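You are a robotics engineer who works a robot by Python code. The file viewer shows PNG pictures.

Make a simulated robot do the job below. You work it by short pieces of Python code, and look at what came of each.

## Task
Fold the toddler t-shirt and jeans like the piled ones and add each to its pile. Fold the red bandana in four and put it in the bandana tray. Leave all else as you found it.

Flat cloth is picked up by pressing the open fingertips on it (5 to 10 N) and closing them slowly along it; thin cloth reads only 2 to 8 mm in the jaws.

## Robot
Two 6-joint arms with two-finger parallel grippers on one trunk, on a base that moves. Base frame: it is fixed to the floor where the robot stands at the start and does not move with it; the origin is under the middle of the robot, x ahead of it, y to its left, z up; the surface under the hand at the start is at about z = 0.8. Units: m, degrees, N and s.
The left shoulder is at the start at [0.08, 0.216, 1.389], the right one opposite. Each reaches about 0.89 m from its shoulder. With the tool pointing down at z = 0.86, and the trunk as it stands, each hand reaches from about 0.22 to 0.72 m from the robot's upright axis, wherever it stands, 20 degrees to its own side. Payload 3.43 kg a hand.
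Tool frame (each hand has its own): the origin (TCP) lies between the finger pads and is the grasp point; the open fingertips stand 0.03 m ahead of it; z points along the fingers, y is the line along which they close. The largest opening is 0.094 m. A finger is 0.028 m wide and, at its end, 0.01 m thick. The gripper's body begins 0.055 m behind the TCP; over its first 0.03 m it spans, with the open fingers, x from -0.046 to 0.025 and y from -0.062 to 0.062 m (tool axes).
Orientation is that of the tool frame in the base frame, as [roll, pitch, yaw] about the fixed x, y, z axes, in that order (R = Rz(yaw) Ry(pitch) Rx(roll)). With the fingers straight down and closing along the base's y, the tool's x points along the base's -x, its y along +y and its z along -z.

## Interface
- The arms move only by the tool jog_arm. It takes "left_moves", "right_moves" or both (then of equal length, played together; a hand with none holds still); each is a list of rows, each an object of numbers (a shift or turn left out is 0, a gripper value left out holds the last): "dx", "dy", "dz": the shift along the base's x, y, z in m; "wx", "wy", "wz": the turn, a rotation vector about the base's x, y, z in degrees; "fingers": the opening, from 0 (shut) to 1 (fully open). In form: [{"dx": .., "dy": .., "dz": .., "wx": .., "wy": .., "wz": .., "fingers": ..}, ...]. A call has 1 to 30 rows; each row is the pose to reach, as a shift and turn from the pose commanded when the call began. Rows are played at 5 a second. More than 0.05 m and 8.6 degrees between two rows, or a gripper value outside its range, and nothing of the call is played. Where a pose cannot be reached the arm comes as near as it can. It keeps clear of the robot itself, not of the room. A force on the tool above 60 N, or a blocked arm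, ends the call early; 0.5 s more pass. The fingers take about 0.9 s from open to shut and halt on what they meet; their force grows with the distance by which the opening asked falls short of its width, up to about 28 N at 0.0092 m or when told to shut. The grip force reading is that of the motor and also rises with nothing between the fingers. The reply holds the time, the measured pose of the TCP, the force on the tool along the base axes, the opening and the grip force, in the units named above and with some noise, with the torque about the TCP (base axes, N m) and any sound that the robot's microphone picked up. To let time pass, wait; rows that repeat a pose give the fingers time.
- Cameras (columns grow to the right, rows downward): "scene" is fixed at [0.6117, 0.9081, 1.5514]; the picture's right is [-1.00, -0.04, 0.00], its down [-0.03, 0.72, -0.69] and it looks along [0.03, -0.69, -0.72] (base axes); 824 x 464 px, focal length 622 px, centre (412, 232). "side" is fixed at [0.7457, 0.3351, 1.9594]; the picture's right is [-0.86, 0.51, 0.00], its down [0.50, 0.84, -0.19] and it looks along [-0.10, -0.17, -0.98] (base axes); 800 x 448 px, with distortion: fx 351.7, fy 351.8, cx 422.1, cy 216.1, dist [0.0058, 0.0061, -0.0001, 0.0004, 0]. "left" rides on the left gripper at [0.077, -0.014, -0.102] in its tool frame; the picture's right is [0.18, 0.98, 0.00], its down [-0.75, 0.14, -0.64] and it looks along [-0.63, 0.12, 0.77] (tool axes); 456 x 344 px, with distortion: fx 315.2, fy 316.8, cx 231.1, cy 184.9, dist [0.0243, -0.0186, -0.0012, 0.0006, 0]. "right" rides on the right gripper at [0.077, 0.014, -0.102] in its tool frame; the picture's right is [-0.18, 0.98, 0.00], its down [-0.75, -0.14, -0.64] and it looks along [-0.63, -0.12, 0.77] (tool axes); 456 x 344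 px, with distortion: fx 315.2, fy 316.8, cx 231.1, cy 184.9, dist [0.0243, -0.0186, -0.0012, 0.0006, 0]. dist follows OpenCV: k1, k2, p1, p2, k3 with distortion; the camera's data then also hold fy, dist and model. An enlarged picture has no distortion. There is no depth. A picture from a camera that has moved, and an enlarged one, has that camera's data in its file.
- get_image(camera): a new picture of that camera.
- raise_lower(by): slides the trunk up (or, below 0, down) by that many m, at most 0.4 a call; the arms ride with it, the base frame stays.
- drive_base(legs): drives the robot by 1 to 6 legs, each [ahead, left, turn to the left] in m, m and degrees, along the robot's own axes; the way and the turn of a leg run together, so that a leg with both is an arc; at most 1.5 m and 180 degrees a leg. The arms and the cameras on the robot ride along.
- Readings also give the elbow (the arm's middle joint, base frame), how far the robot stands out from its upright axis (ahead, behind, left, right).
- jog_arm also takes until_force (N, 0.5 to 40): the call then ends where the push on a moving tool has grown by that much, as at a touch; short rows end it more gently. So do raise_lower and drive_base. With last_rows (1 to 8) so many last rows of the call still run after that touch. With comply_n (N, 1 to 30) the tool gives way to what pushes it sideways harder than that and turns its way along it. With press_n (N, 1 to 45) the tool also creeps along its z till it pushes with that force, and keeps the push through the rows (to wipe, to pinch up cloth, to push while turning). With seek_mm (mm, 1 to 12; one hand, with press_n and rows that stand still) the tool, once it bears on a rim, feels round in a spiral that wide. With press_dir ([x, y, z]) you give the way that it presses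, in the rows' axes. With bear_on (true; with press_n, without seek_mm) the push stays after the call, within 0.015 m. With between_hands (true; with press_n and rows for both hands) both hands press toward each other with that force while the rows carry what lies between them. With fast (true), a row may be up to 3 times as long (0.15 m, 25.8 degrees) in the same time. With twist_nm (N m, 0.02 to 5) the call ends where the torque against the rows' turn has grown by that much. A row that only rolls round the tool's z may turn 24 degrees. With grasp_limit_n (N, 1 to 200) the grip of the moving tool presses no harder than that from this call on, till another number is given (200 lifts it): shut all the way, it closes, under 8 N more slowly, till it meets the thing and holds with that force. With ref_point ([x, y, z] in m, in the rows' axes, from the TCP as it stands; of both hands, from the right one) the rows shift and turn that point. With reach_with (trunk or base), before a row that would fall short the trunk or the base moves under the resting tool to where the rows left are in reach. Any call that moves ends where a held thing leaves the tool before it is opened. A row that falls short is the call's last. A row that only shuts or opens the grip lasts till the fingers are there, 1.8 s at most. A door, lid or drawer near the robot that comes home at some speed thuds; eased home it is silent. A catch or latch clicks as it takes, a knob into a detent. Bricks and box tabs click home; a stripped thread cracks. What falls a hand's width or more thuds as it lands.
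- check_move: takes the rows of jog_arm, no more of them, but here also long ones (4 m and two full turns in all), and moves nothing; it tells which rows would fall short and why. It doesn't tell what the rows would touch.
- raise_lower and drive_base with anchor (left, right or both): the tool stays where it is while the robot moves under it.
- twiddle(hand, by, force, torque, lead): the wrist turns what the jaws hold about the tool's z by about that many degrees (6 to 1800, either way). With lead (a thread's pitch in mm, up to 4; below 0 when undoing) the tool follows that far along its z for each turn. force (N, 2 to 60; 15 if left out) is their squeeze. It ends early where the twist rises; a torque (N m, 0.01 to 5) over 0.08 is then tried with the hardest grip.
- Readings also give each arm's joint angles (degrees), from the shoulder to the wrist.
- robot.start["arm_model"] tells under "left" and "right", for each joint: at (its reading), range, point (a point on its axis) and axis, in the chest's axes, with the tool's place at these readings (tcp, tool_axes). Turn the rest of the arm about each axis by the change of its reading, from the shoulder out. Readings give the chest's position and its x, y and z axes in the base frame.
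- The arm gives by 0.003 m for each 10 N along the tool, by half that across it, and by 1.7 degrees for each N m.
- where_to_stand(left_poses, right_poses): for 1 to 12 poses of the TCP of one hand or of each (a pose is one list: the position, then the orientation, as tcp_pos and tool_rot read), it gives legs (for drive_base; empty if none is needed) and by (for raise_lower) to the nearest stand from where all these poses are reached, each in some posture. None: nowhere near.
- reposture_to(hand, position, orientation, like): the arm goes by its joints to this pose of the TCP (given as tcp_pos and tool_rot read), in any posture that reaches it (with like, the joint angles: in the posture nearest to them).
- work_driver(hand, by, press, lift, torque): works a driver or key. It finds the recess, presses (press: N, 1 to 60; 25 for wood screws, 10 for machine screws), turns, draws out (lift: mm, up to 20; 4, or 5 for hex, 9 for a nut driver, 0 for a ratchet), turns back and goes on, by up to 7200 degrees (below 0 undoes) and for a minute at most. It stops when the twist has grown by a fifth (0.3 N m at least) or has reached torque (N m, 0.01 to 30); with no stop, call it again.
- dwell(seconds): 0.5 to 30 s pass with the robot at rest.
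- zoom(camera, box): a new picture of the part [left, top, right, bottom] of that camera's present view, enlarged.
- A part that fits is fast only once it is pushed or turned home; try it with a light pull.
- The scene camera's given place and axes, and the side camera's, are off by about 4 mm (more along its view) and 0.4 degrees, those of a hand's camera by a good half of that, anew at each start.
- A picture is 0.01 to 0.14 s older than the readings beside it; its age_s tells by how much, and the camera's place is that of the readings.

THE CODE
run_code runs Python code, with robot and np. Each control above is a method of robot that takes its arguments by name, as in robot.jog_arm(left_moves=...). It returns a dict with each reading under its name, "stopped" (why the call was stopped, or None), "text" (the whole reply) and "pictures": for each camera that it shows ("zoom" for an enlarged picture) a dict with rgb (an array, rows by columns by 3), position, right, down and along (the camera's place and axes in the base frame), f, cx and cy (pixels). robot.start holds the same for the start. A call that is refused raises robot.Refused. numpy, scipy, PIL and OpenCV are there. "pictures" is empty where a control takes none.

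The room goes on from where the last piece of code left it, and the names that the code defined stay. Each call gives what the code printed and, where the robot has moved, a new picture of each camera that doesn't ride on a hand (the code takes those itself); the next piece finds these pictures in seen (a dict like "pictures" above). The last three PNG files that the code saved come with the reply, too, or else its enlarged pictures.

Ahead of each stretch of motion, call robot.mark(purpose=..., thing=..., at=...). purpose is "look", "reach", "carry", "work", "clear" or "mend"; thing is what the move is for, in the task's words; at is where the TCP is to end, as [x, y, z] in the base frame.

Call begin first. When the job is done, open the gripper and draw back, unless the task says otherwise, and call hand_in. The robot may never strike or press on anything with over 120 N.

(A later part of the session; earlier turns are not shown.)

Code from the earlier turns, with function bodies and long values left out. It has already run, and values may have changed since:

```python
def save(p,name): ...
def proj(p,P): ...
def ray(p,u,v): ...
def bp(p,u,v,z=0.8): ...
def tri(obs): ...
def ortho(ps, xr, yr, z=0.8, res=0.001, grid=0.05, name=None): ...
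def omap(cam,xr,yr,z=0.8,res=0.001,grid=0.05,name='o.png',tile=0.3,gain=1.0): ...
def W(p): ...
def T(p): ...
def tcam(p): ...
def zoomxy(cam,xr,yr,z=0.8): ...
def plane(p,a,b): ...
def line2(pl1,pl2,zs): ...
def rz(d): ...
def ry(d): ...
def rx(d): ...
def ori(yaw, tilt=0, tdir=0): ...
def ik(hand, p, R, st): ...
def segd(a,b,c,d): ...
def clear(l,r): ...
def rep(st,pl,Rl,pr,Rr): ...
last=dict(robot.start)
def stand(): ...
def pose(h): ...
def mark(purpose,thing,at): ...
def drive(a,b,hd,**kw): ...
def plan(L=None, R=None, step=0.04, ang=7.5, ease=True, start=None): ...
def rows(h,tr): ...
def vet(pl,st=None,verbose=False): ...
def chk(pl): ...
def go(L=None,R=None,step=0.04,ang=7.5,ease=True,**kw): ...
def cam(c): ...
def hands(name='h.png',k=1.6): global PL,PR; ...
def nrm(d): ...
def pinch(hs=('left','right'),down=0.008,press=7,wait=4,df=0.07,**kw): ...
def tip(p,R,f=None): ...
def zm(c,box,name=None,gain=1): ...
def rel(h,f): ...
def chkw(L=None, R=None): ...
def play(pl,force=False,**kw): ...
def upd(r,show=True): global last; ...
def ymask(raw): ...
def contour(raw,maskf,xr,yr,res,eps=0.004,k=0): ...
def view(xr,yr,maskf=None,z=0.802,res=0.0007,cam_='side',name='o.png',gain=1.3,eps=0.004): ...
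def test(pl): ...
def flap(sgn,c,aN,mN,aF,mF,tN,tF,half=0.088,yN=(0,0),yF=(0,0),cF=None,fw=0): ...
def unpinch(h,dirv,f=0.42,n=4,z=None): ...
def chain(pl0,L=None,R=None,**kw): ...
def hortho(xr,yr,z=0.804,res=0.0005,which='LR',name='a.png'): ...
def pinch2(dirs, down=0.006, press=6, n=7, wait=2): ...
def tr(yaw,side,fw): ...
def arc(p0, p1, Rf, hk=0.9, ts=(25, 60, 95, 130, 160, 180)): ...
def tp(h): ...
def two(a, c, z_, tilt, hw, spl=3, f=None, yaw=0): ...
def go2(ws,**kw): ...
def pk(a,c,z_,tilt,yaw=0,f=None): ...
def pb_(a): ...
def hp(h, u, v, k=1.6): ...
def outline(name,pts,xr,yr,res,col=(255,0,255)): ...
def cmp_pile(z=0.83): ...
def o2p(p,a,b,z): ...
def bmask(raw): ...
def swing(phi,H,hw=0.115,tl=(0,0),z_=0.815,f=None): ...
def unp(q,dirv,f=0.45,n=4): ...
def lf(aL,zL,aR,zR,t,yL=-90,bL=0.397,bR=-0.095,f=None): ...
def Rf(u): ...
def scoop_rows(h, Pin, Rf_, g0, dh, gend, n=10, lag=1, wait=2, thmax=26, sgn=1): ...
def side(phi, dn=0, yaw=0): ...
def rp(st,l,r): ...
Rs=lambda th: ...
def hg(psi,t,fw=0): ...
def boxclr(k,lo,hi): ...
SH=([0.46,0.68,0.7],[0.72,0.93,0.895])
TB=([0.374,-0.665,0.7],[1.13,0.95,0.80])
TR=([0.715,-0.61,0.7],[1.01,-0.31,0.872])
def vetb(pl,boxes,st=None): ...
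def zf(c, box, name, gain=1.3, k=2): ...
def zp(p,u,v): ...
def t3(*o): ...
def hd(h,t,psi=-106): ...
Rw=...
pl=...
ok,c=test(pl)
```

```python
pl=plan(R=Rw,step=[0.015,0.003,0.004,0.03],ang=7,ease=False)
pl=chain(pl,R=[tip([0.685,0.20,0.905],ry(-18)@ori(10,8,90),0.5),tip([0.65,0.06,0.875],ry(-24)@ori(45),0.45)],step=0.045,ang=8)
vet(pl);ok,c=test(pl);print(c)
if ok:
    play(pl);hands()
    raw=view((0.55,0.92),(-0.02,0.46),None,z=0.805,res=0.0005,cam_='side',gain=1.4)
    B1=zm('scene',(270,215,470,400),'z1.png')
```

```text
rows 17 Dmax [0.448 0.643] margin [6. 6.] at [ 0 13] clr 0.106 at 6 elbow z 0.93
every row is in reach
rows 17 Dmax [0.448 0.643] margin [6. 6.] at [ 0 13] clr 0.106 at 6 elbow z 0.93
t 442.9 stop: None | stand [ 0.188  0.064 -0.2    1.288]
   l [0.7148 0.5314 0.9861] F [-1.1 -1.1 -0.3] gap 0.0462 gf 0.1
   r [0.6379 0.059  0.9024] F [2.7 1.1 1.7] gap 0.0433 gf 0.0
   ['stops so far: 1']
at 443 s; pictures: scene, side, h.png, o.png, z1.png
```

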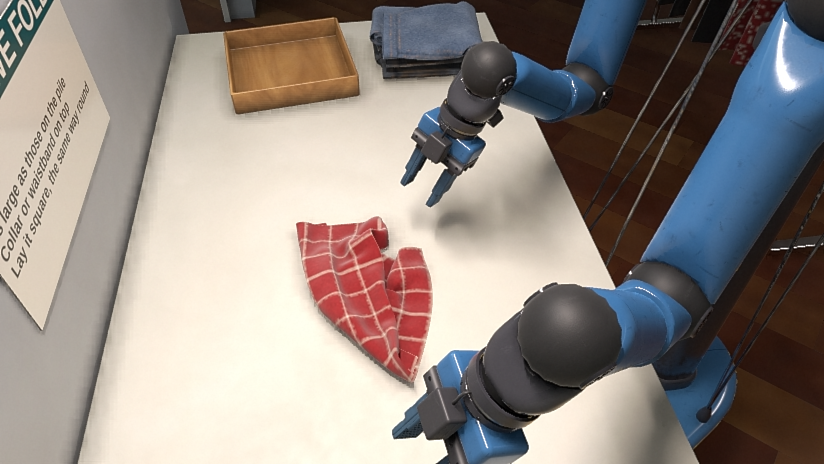

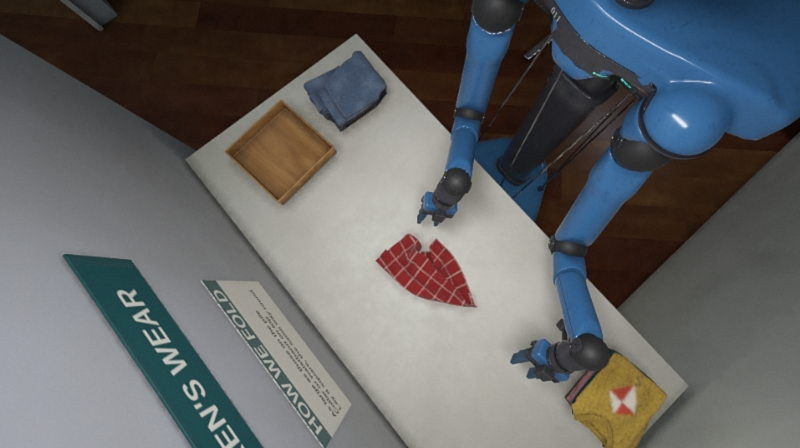

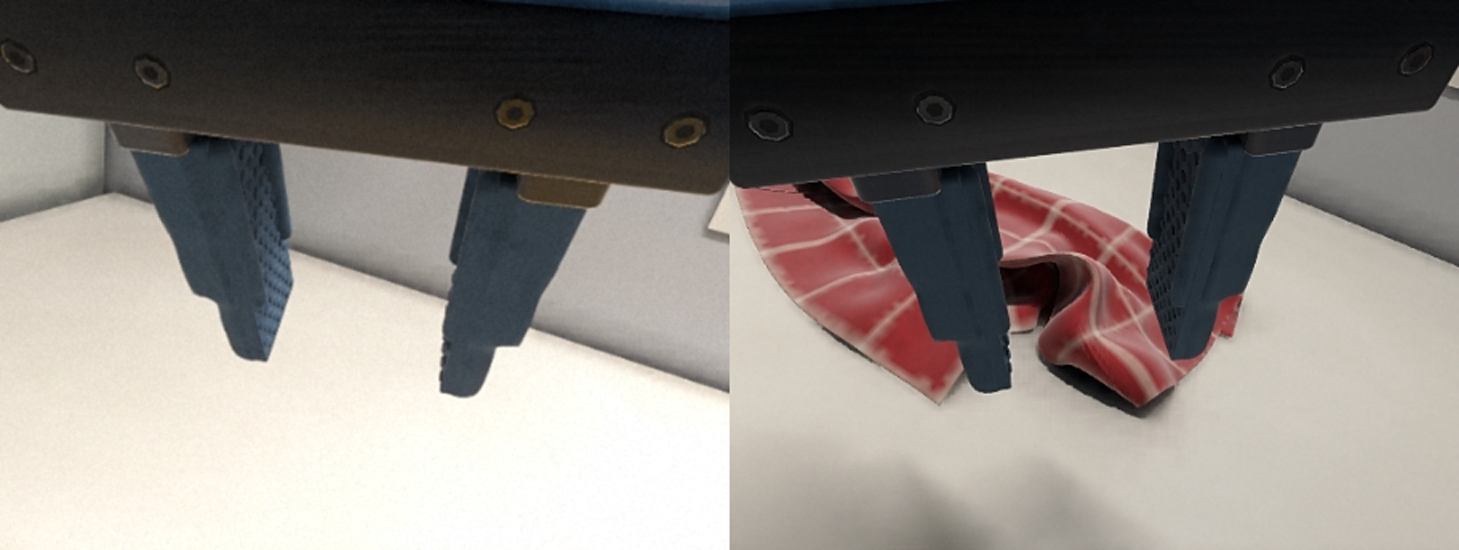

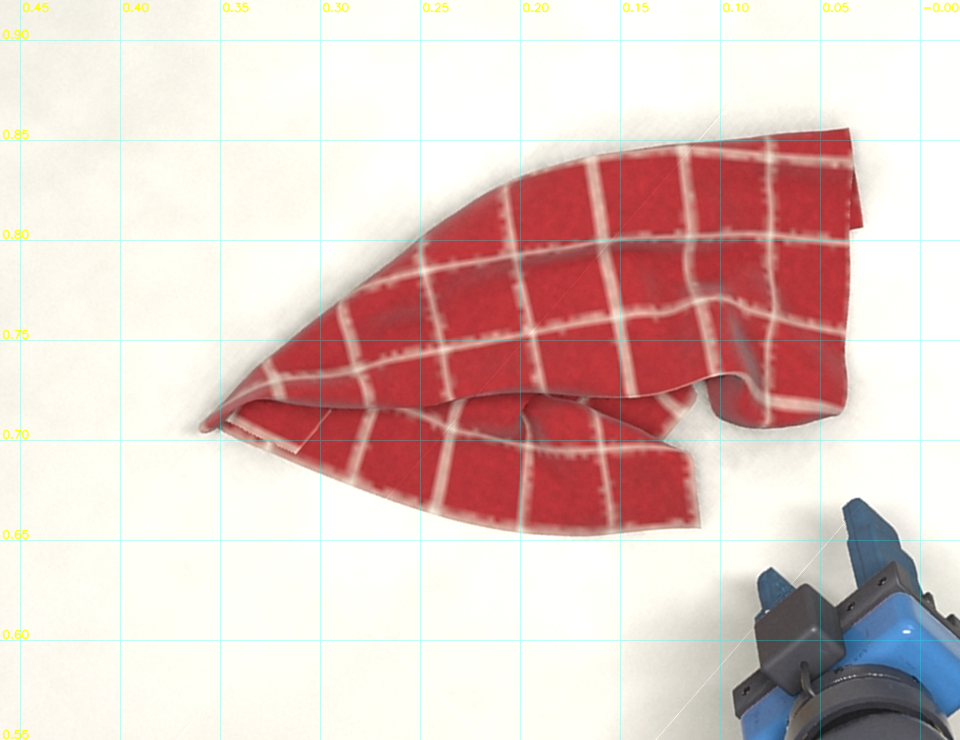

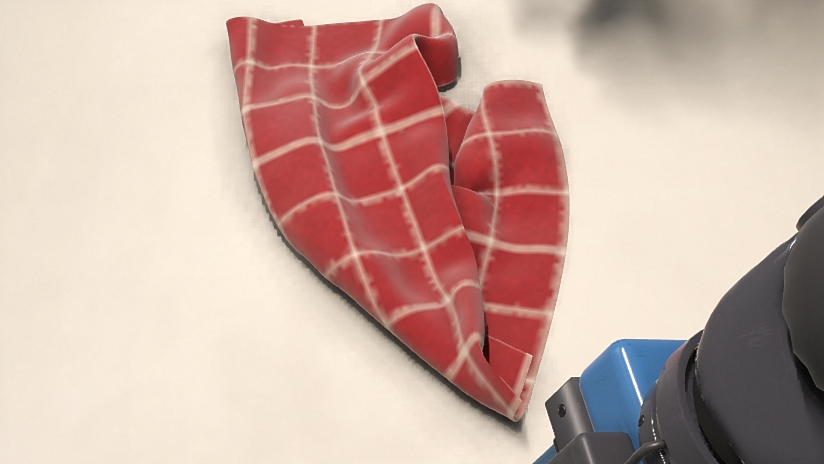

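```python
Lw=[tip([0.69,0.42,0.91],ry(-34)@ori(-30),0.45),tip([0.665,0.345,0.85],ry(-38)@ori(-70),0.4)]
pl=plan(L=Lw,step=0.04,ang=8);vet(pl);vetb(pl,dict(shirt=SH,table=TB));ok,c=test(pl);print(c)
if ok:
    mark('reach','red bandana (second corner)',[0.67,0.32,0.83])
    play(pl);hands()
    ZL=zf('left',(60,150,318,344),'z1.png',gain=1.2)
    B1=zm('scene',(360,315,460,400),'z2.png')
```

```text
rows 12 Dmax [0.438 0.408] margin [6. 9.] at [0 0] clr 0.181 at 11 elbow z 0.92
left [('shirt', np.float64(0.155)), ('table', np.float64(0.038))]
every row is in reach
rows 12 Dmax [0.438 0.408] margin [6. 9.] at [0 0] clr 0.181 at 11 elbow z 0.92
t 445.8 stop: None | stand [ 0.188  0.064 -0.2    1.288]
   l [0.6466 0.3453 0.8735] F [-0.2  1.1 -0.3] gap 0.0372 gf 0.1
   r [0.6381 0.0596 0.9026] F [2.4 0.8 1.8] gap 0.0433 gf 0.0
   ['stops so far: 1']
at 446 s; pictures: scene, side, h.png, z1.png, z2.png
```

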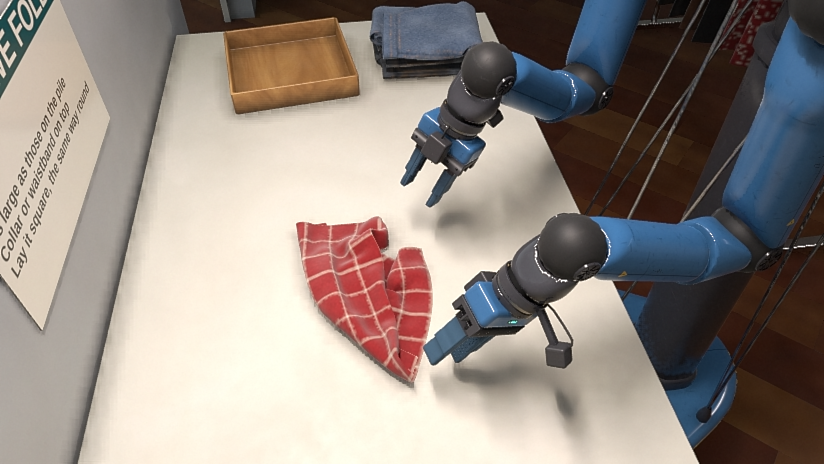

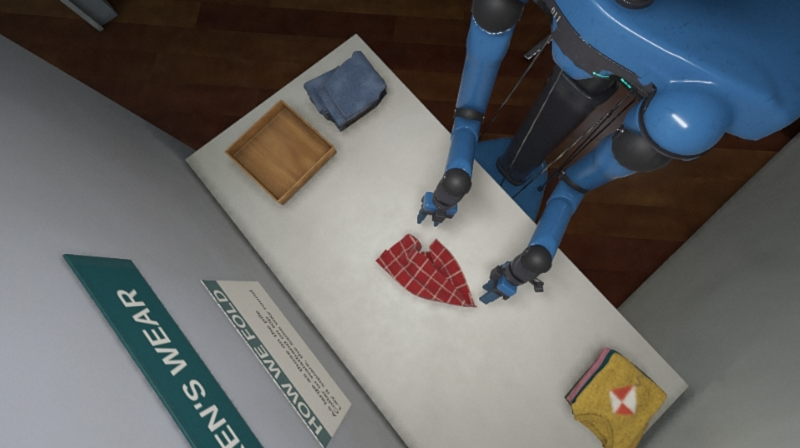

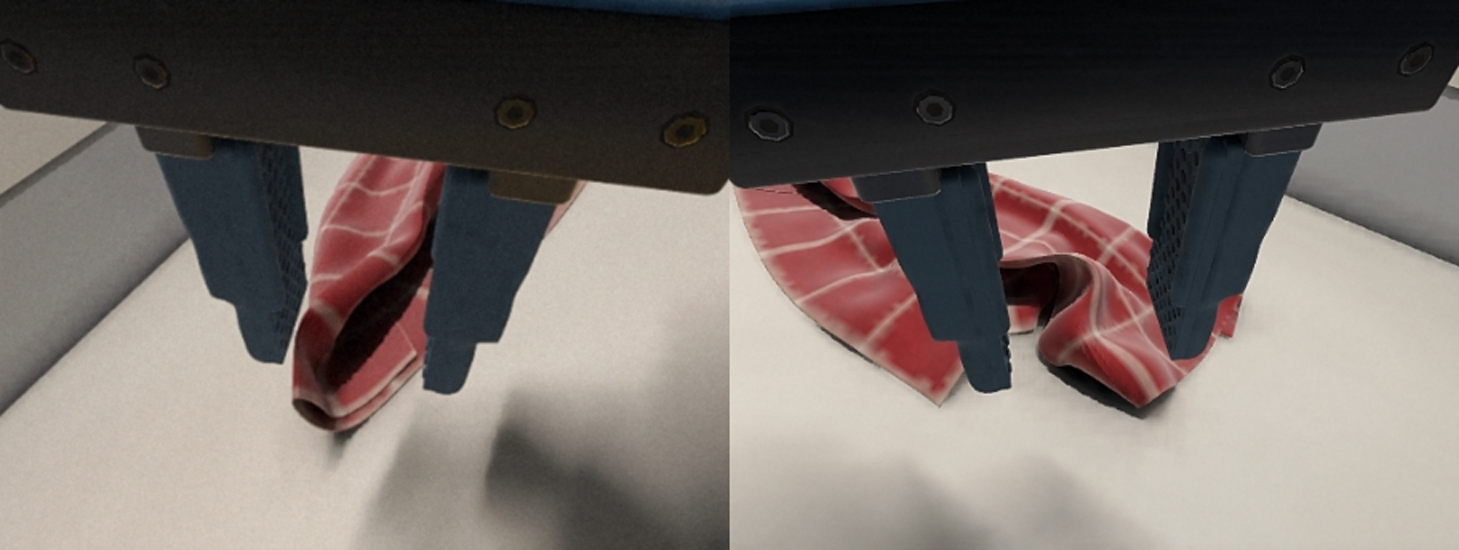

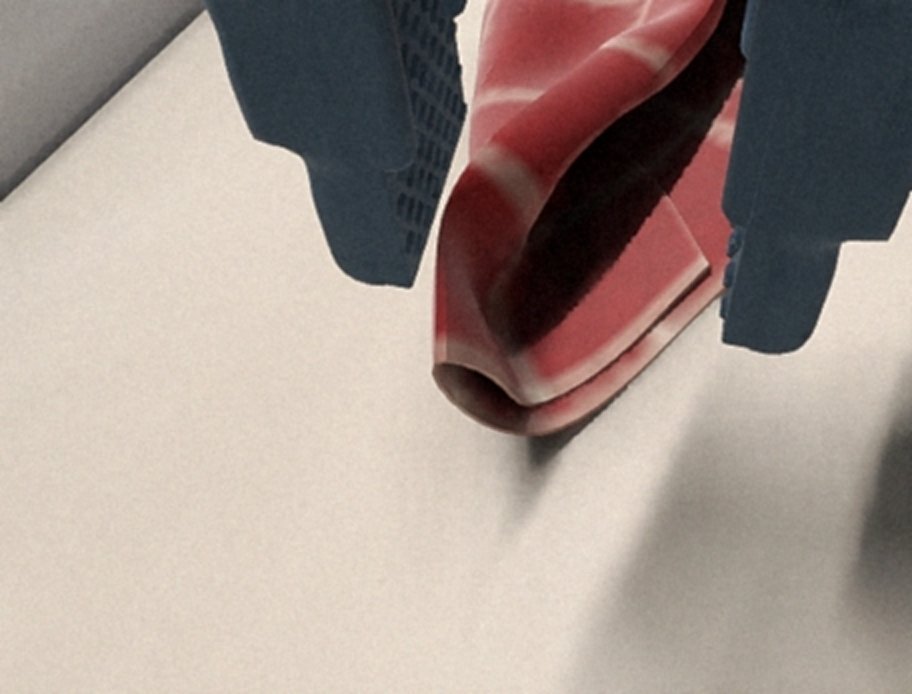

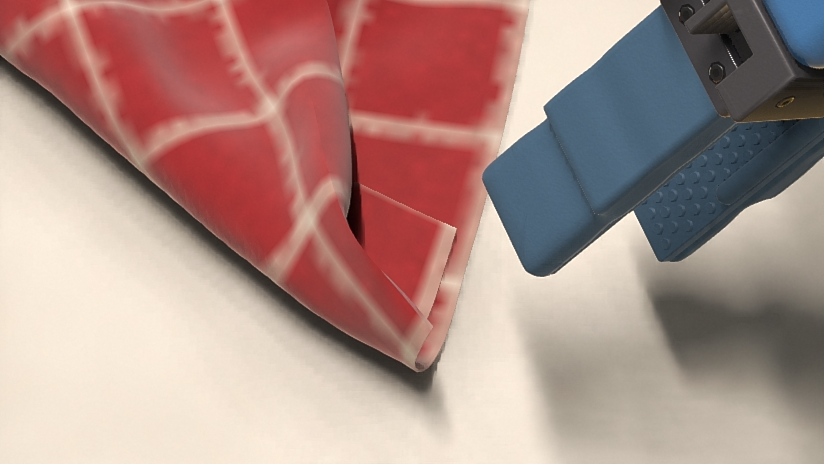

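```python
print(t3(zp(ZL,708,266),(B1,456,229)),t3(zp(ZL,528,402),(B1,428,322)))
Rd=rz(-20)@ry(-35)@ori(-90)
mark('work','red bandana (slide the corner free)',[0.63,0.345,0.833])
go(L=[tip([0.70,0.326,0.835],Rd,0.08),tip([0.7135,0.3205,0.813],Rd,0.0)],step=0.018,ang=7)
p,R=pose('left');u=np.array([-0.95,0.31,0]);p=p+[0,0,-0.004]
o=[(p,R,0.0)]*3+[(p+u*0.078*k,R,0.0) for k in (0.07,0.2,0.36,0.52,0.68,0.84,0.95,1.0)]
r=upd(robot.jog_arm(left_moves=rows('left',o),press_n=4,press_dir=[0,0,-1]))
hands();print(tp('left'))
B1=zm('scene',(330,290,500,400),'z2.png')
```

```text
(array([0.6899, 0.3168, 0.8053]), array([0.0019, 0.0019])) (array([0.7019, 0.352 , 0.8155]), array([0.0011, 0.0011]))
rows 8 Dmax [0.434 0.409] margin [19.  9.] at [0 0] clr 0.181 at 0 elbow z 0.92
t 447.7 stop: None | stand [ 0.188  0.064 -0.2    1.288]
   l [0.6977 0.3261 0.8374] F [-0.6  0.6  0.6] gap 0.0 gf 19.8
   r [0.6381 0.0596 0.9025] F [2.4 0.9 1.9] gap 0.0433 gf 0.0
   ['stops so far: 1']
t 450.3 stop: None | stand [ 0.188  0.064 -0.2    1.288]
   l [0.6237 0.3508 0.8322] F [ 0.1 -1.8  2.9] gap 0.0 gf 19.8
   r [0.638  0.0594 0.9026] F [2.4 0.7 1.7] gap 0.0433 gf 0.0
   ['stops so far: 1']
[0.63996546 0.34489227 0.80771591]
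at 450 s; pictures: scene, side, h.png, z2.png
```

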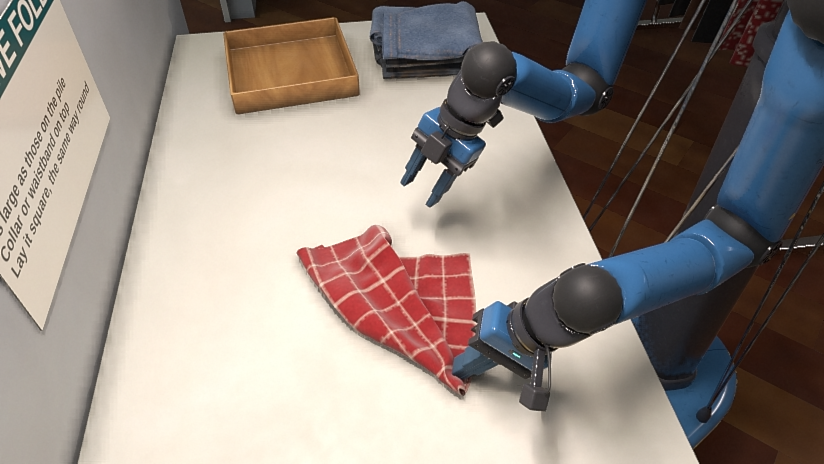

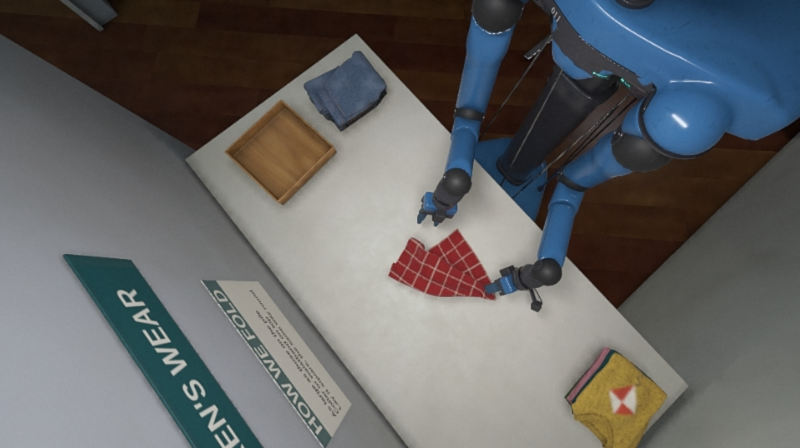

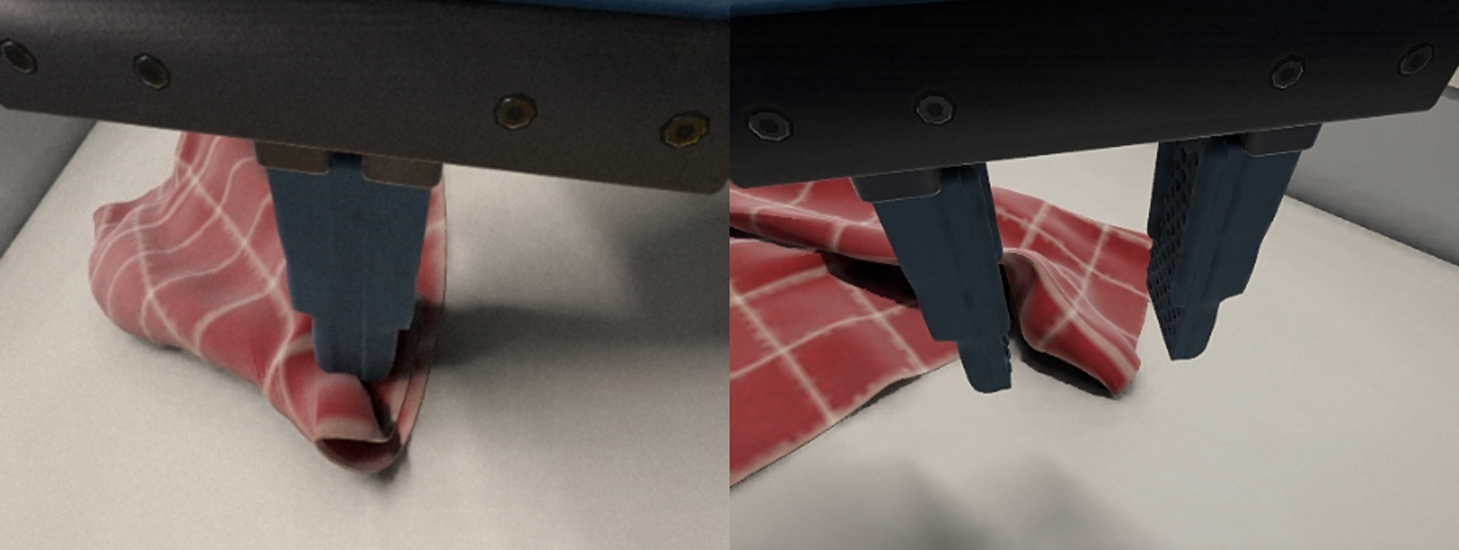

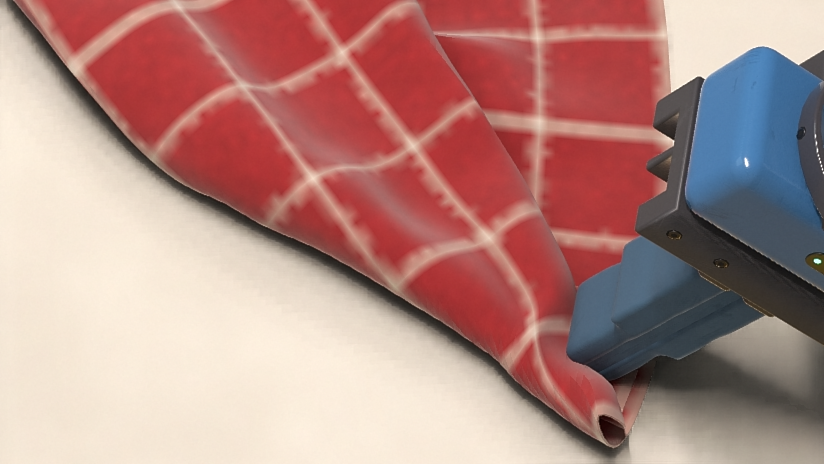

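```python
mark('reach','red bandana (both ends of the white edge)',[0.624,0.351,0.884])
r=upd(robot.raise_lower(by=0.052))
hands()
raw=view((0.52,0.90),(-0.02,0.46),None,z=0.805,res=0.0005,cam_='side',gain=1.4)
B1=zm('scene',(410,340,510,410),'z2.png')
ZL=zf('left',(100,180,318,344),'z1.png',gain=1.2)
```

```text
t 451.5 stop: None | stand [ 0.188  0.064 -0.2    1.34 ]
   l [0.6228 0.3504 0.8823] F [-0.1  0.6  0.3] gap 0.0 gf 20.0
   r [0.6377 0.0597 0.9541] F [ 2.4 -1.   0.4] gap 0.0433 gf 0.0
   ['stops so far: 1']
at 452 s; pictures: scene, side, o.png, z2.png, z1.png
```

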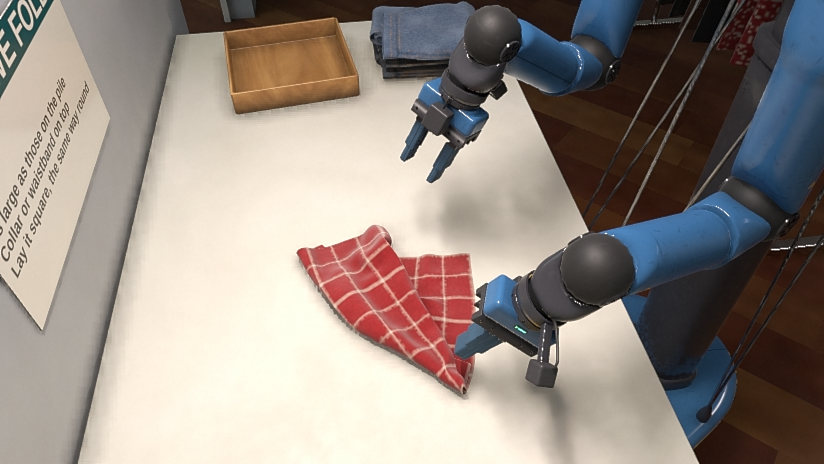

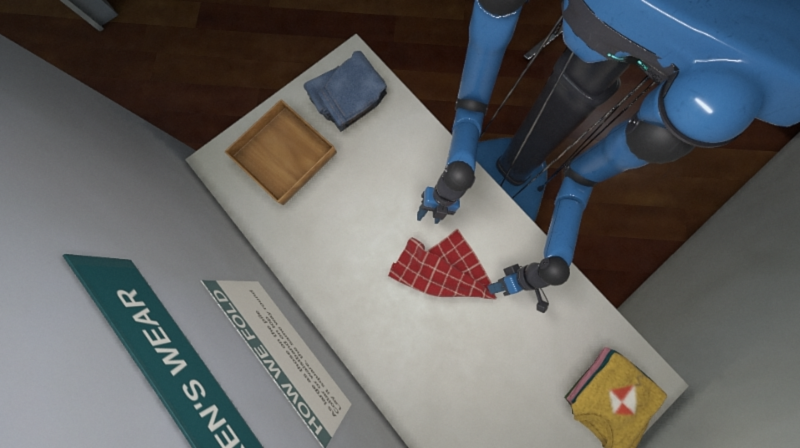

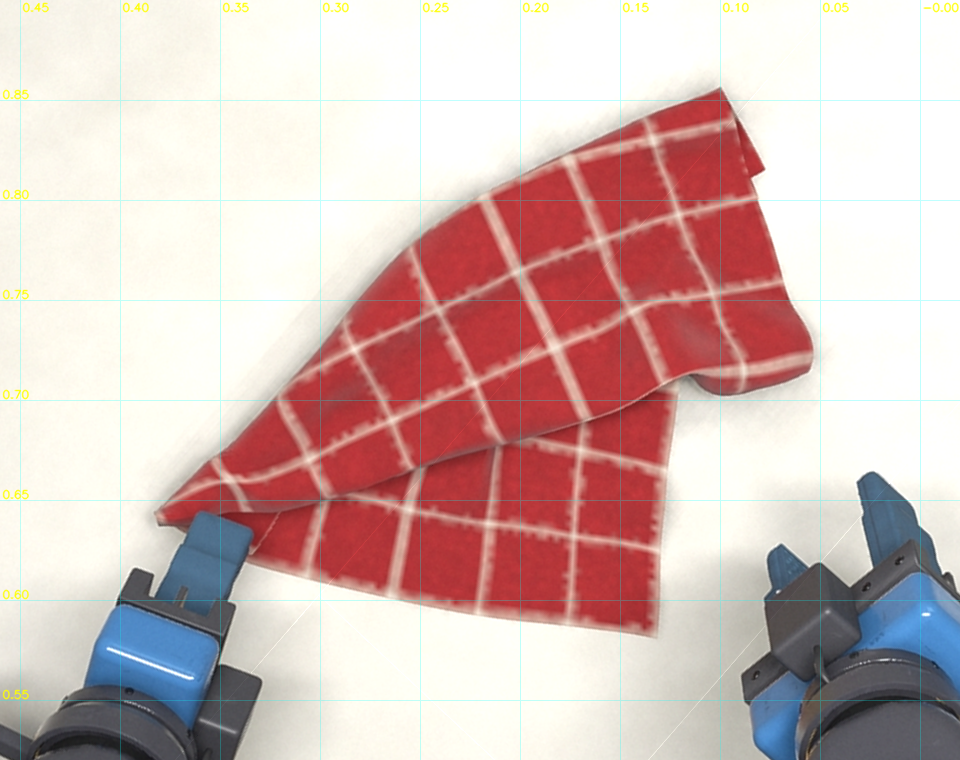

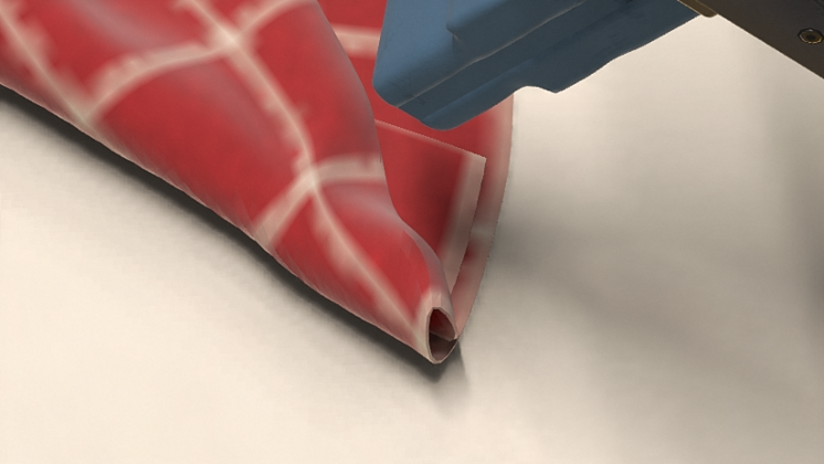

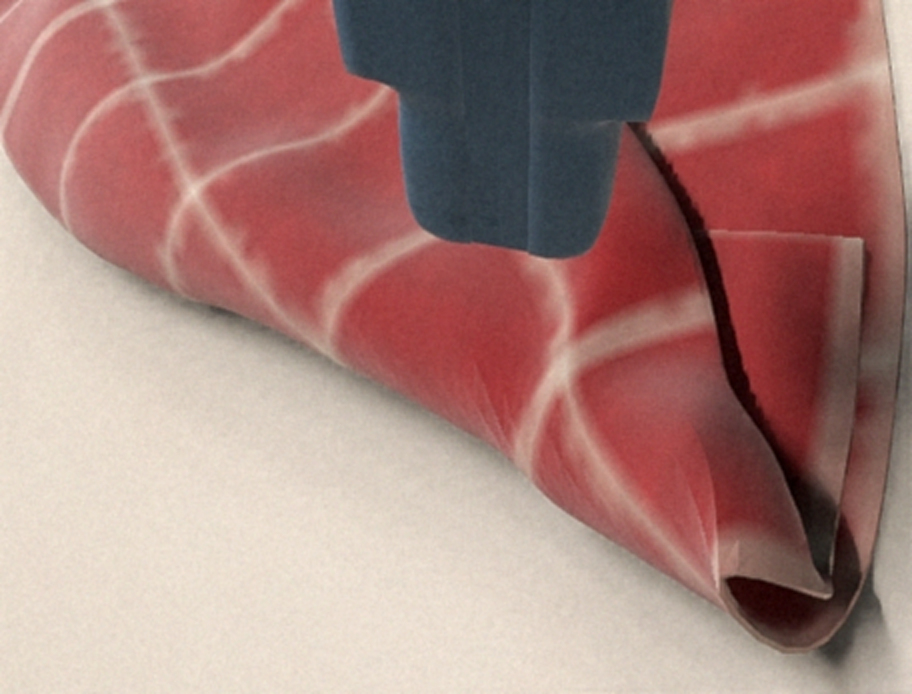

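```python
RLp=ry(-3)@ori(-90);RRp=ry(-0.5)@ori(84)
ws=[(tip([0.645,0.362,0.845],ry(-14)@ori(-96),0.46),tip([0.612,0.135,0.86],ry(-10)@ori(72),0.42)),
    (tip([0.644,0.364,0.809],RLp,0.48),tip([0.6075,0.1475,0.809],RRp,0.40))]
pl=plan([w[0] for w in ws],[w[1] for w in ws],step=[0.03,0.022],ang=7);vet(pl);ok,c=test(pl);print(c)
if ok:
    play(pl);hands()
    hortho([(0.59,0.70),(0.555,0.665)],[(0.30,0.41),(0.10,0.21)],z=0.803,res=0.00022,which='LR')
    print(tp('left'),tp('right'))
```

```text
rows 8 Dmax [0.476 0.54 ] margin [10.  7.] at [7 2] clr 0.109 at 7 elbow z 0.98
every row is in reach
rows 8 Dmax [0.476 0.54 ] margin [10.  7.] at [7 2] clr 0.109 at 7 elbow z 0.98
t 453.9 stop: None | stand [ 0.188  0.064 -0.2    1.34 ]
   l [0.6428 0.3639 0.8397] F [-0.3  0.5  1.2] gap 0.0433 gf 0.0
   r [0.6068 0.1477 0.84  ] F [ 2.1 -0.4  1. ] gap 0.0372 gf 0.2
   ['stops so far: 1']
[0.64445218 0.36397753 0.80974395] [0.60700433 0.14776696 0.81000091]
at 454 s; pictures: scene, side, h.png, a.png
```

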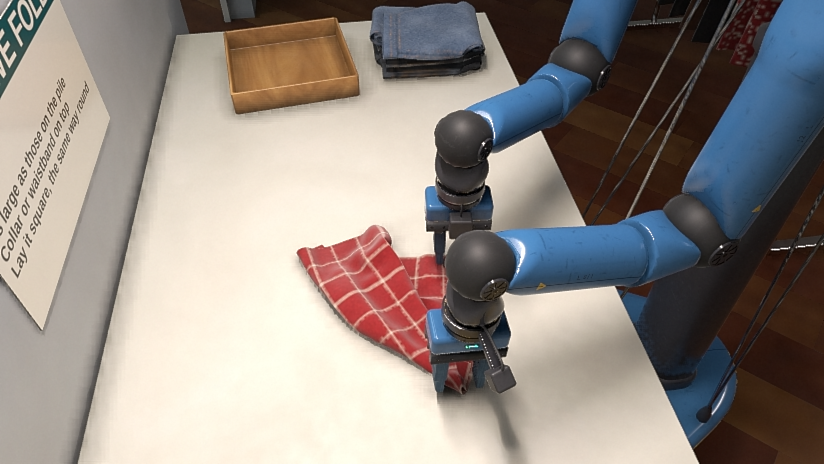

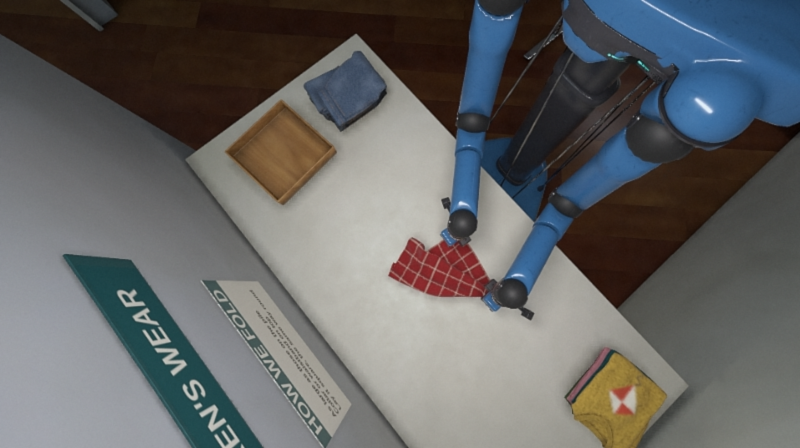

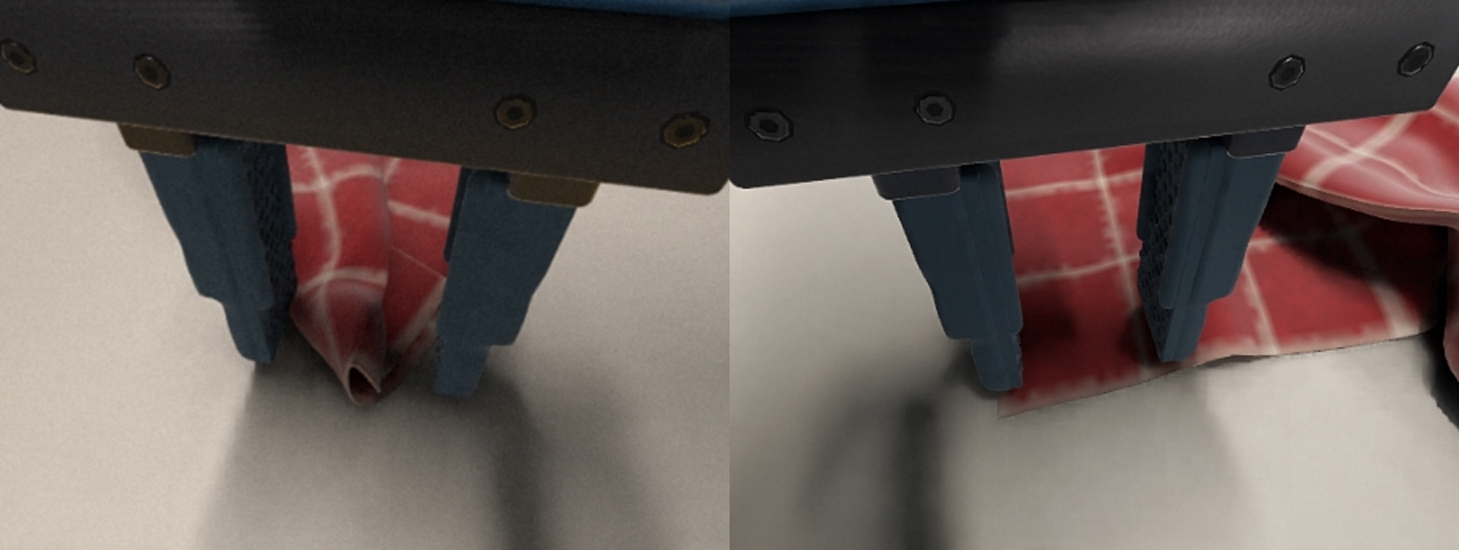

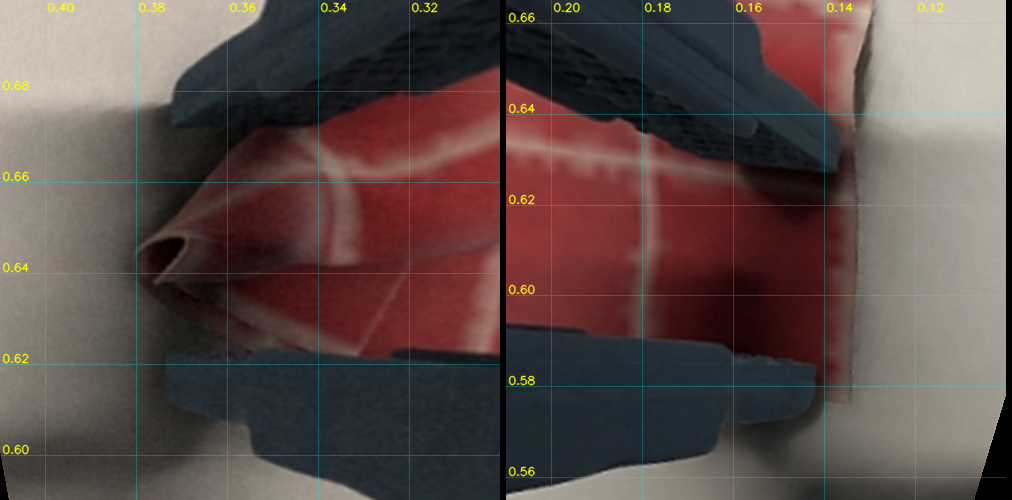

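```python
r=pinch2({'left':np.array([1,0,0]),'right':rz(-6)@np.array([-1,0,0])},down=0.007,press=6,n=8)
hands();print(tp('left'),tp('right'))
```

```text
t 456.4 stop: None | stand [ 0.187  0.063 -0.2    1.34 ]
   l [0.6624 0.3637 0.8324] F [-2.8 -1.   6.5] gap 0.0027 gf 22.9
   r [0.5908 0.1496 0.8312] F [ 4.4 -0.4  5.1] gap 0.0 gf 22.5
   ['stops so far: 1']
[0.66397887 0.36373489 0.80244111] [0.59093833 0.1497198  0.80120082]
at 457 s; pictures: scene, side, h.png
```

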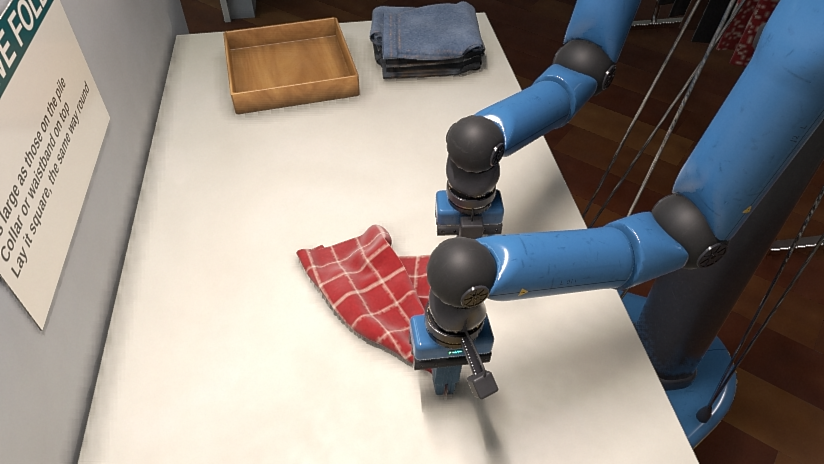

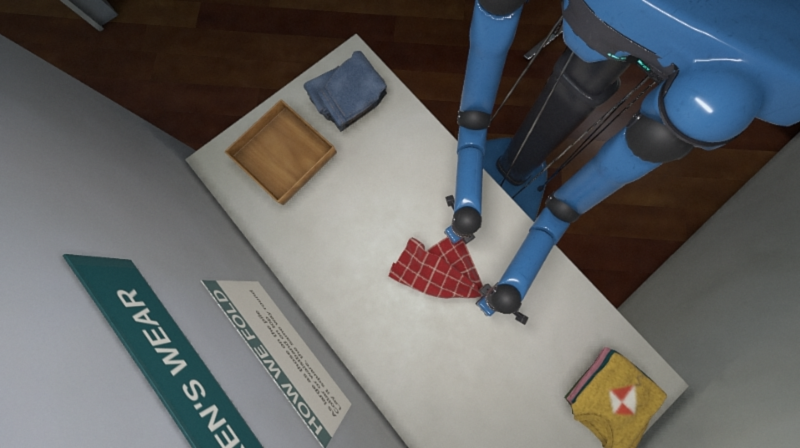

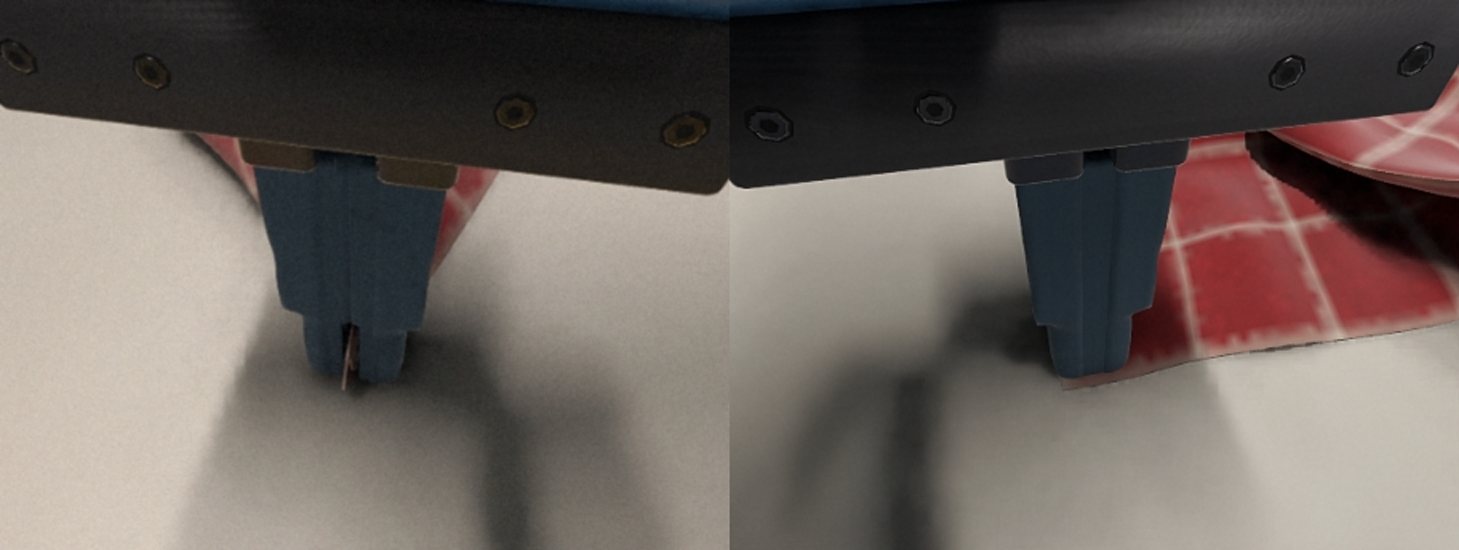

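```python
p,R=pose('right');print(R.round(4),np.degrees(np.arcsin(R[2,1])),np.degrees(np.arcsin(R[2,0])))
print([l for l in last['text'].split('\n') if l.startswith('right_')])
```

```text
[[-0.1063 -0.9943  0.0058]
 [-0.9943  0.1063  0.0046]
 [-0.0052 -0.0052 -1.    ]] -0.2999958876366617 -0.3
['right_tcp_pos: [0.5545, 0.2528, 0.8312]', 'right_tool_rot: [-179.7, 0.3, -85.8]', 'right_contact_force: [4.4, 0.4, 5.1]', 'right_torque: [0.03, 0.34, -0.12]', 'right_finger_gap: 0.0', 'right_grasp_force: 22.5', 'right_joint angles: [-43.3, 14.1, 0.0, 89.4, -0.1, -103.1, -40.9]', 'right_elbow: [0.364, -0.002, 0.998]']
at 457 s; pictures: none, as the robot has not moved
```

```python
RRp=ry(-0.2)@ori(84)
mark('mend','red bandana (pinch the corner again)',[0.637,0.144,0.832])
go(R=[tip([0.596,0.149,0.808],RRp,0.15),tip([0.6115,0.146,0.808],RRp,0.59)],step=[0.007,0.005],ease=False)
r=pinch2({'right':rz(-6)@np.array([1,0,0])},down=0.007,press=9,n=10)
hands();print(tp('left'),tp('right'))
```

```text
rows 5 Dmax [0.496 0.544] margin [12. 11.] at [0 1] clr 0.102 at 0 elbow z 0.98
t 457.8 stop: None | stand [ 0.188  0.063 -0.2    1.34 ]
   l [0.6629 0.3639 0.8324] F [-2.1 -0.6  5.1] gap 0.0027 gf 23.2
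   r [0.6109 0.1447 0.8354] F [ 0.1 -0.2  0.6] gap 0.0554 gf 0.0
   ['stops so far: 1']
t 460.9 stop: None | stand [ 0.187  0.063 -0.2    1.34 ]
   l [0.6626 0.3638 0.8324] F [-0.8 -0.9  4. ] gap 0.0027 gf 23.0
   r [0.6357 0.143  0.8311] F [-2.   0.6  9.2] gap 0.0022 gf 24.6
   ['stops so far: 1']
[0.66424581 0.36379797 0.8024439 ] [0.63583485 0.1431303  0.80110037]
at 461 s; pictures: scene, side, h.png
```

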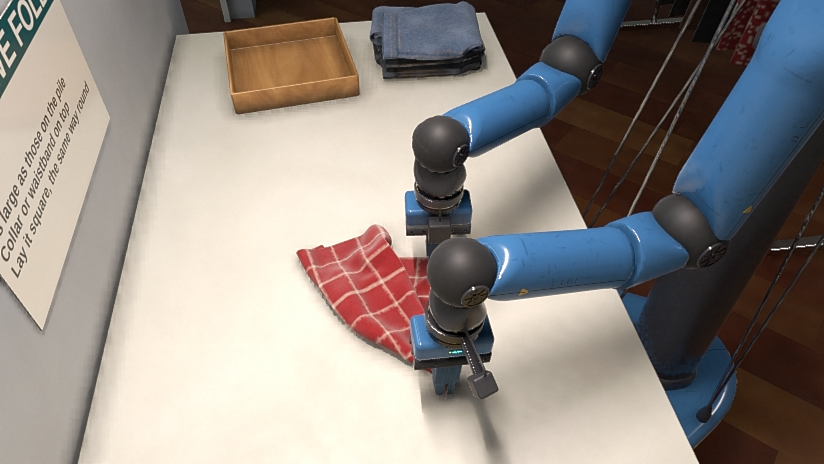

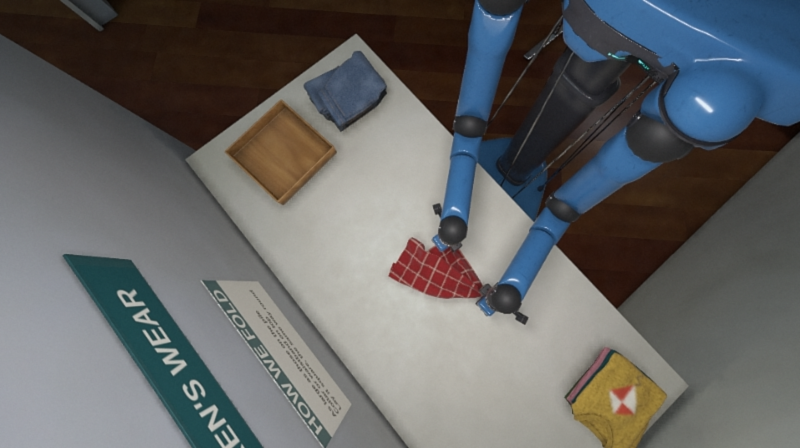

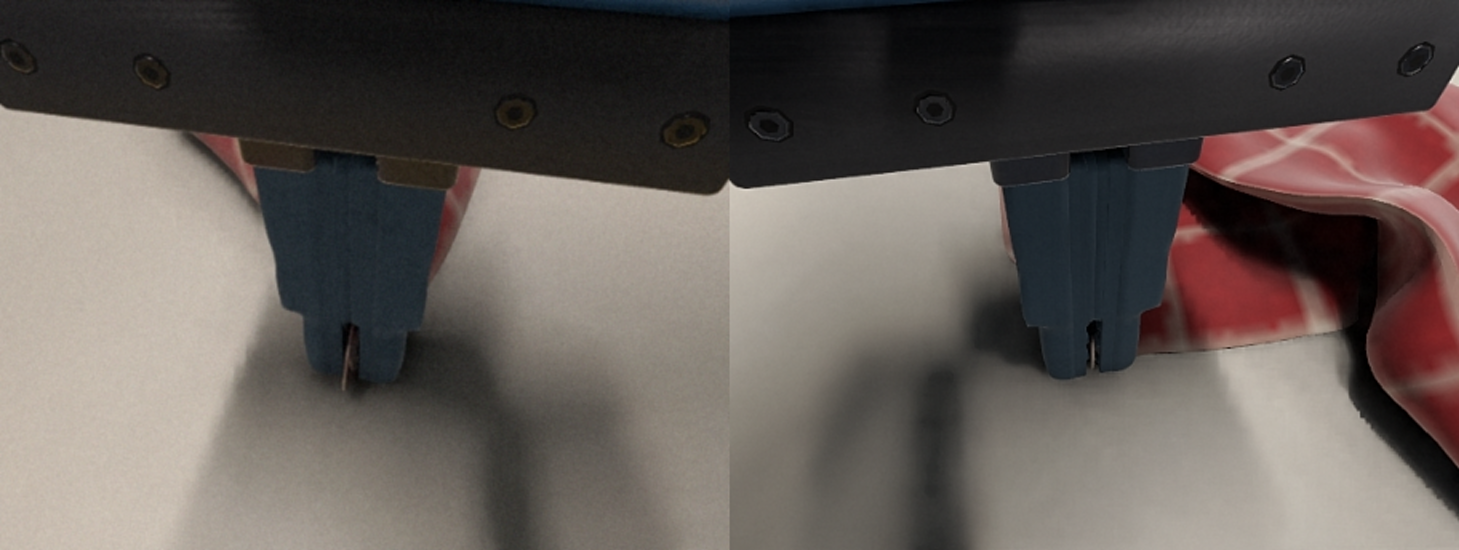

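```python
def pr(aL,bL,zL,aR,bR,zR,t,f=None,sp=0): return (tip([aL,bL,zL],ry(-t)@rx(-sp)@ori(-90),f),tip([aR,bR,zR],ry(-t)@rx(sp)@ori(90),f))
ws=[pr(0.675,0.355,0.86,0.655,0.132,0.85,8),pr(0.74,0.315,0.99,0.735,0.087,0.96,24),pr(0.80,0.28,1.11,0.80,0.052,1.07,42),pr(0.83,0.265,1.185,0.83,0.037,1.14,54)]
pl=plan([w[0] for w in ws],[w[1] for w in ws],step=0.035,ang=7);vet(pl);ok,c=test(pl);print(c)
if ok:
    mark('work','red bandana (hang it open)',ws[-1][0][0])
    play(pl);hands()
```

```text
rows 13 Dmax [0.483 0.55 ] margin [3. 9.] at [5 4] clr 0.117 at 0 elbow z 0.98
every row is in reach
rows 13 Dmax [0.483 0.55 ] margin [3. 9.] at [5 4] clr 0.117 at 0 elbow z 0.98
t 464.1 stop: None | stand [ 0.189  0.064 -0.2    1.34 ]
   l [0.8067 0.2654 1.1998] F [-0.6 -1.8 -0.1] gap 0.0027 gf 23.2
   r [0.8067 0.0364 1.1545] F [ 2.2 -0.6  0.1] gap 0.0022 gf 25.1
   ['stops so far: 1']
at 464 s; pictures: scene, side, h.png
```

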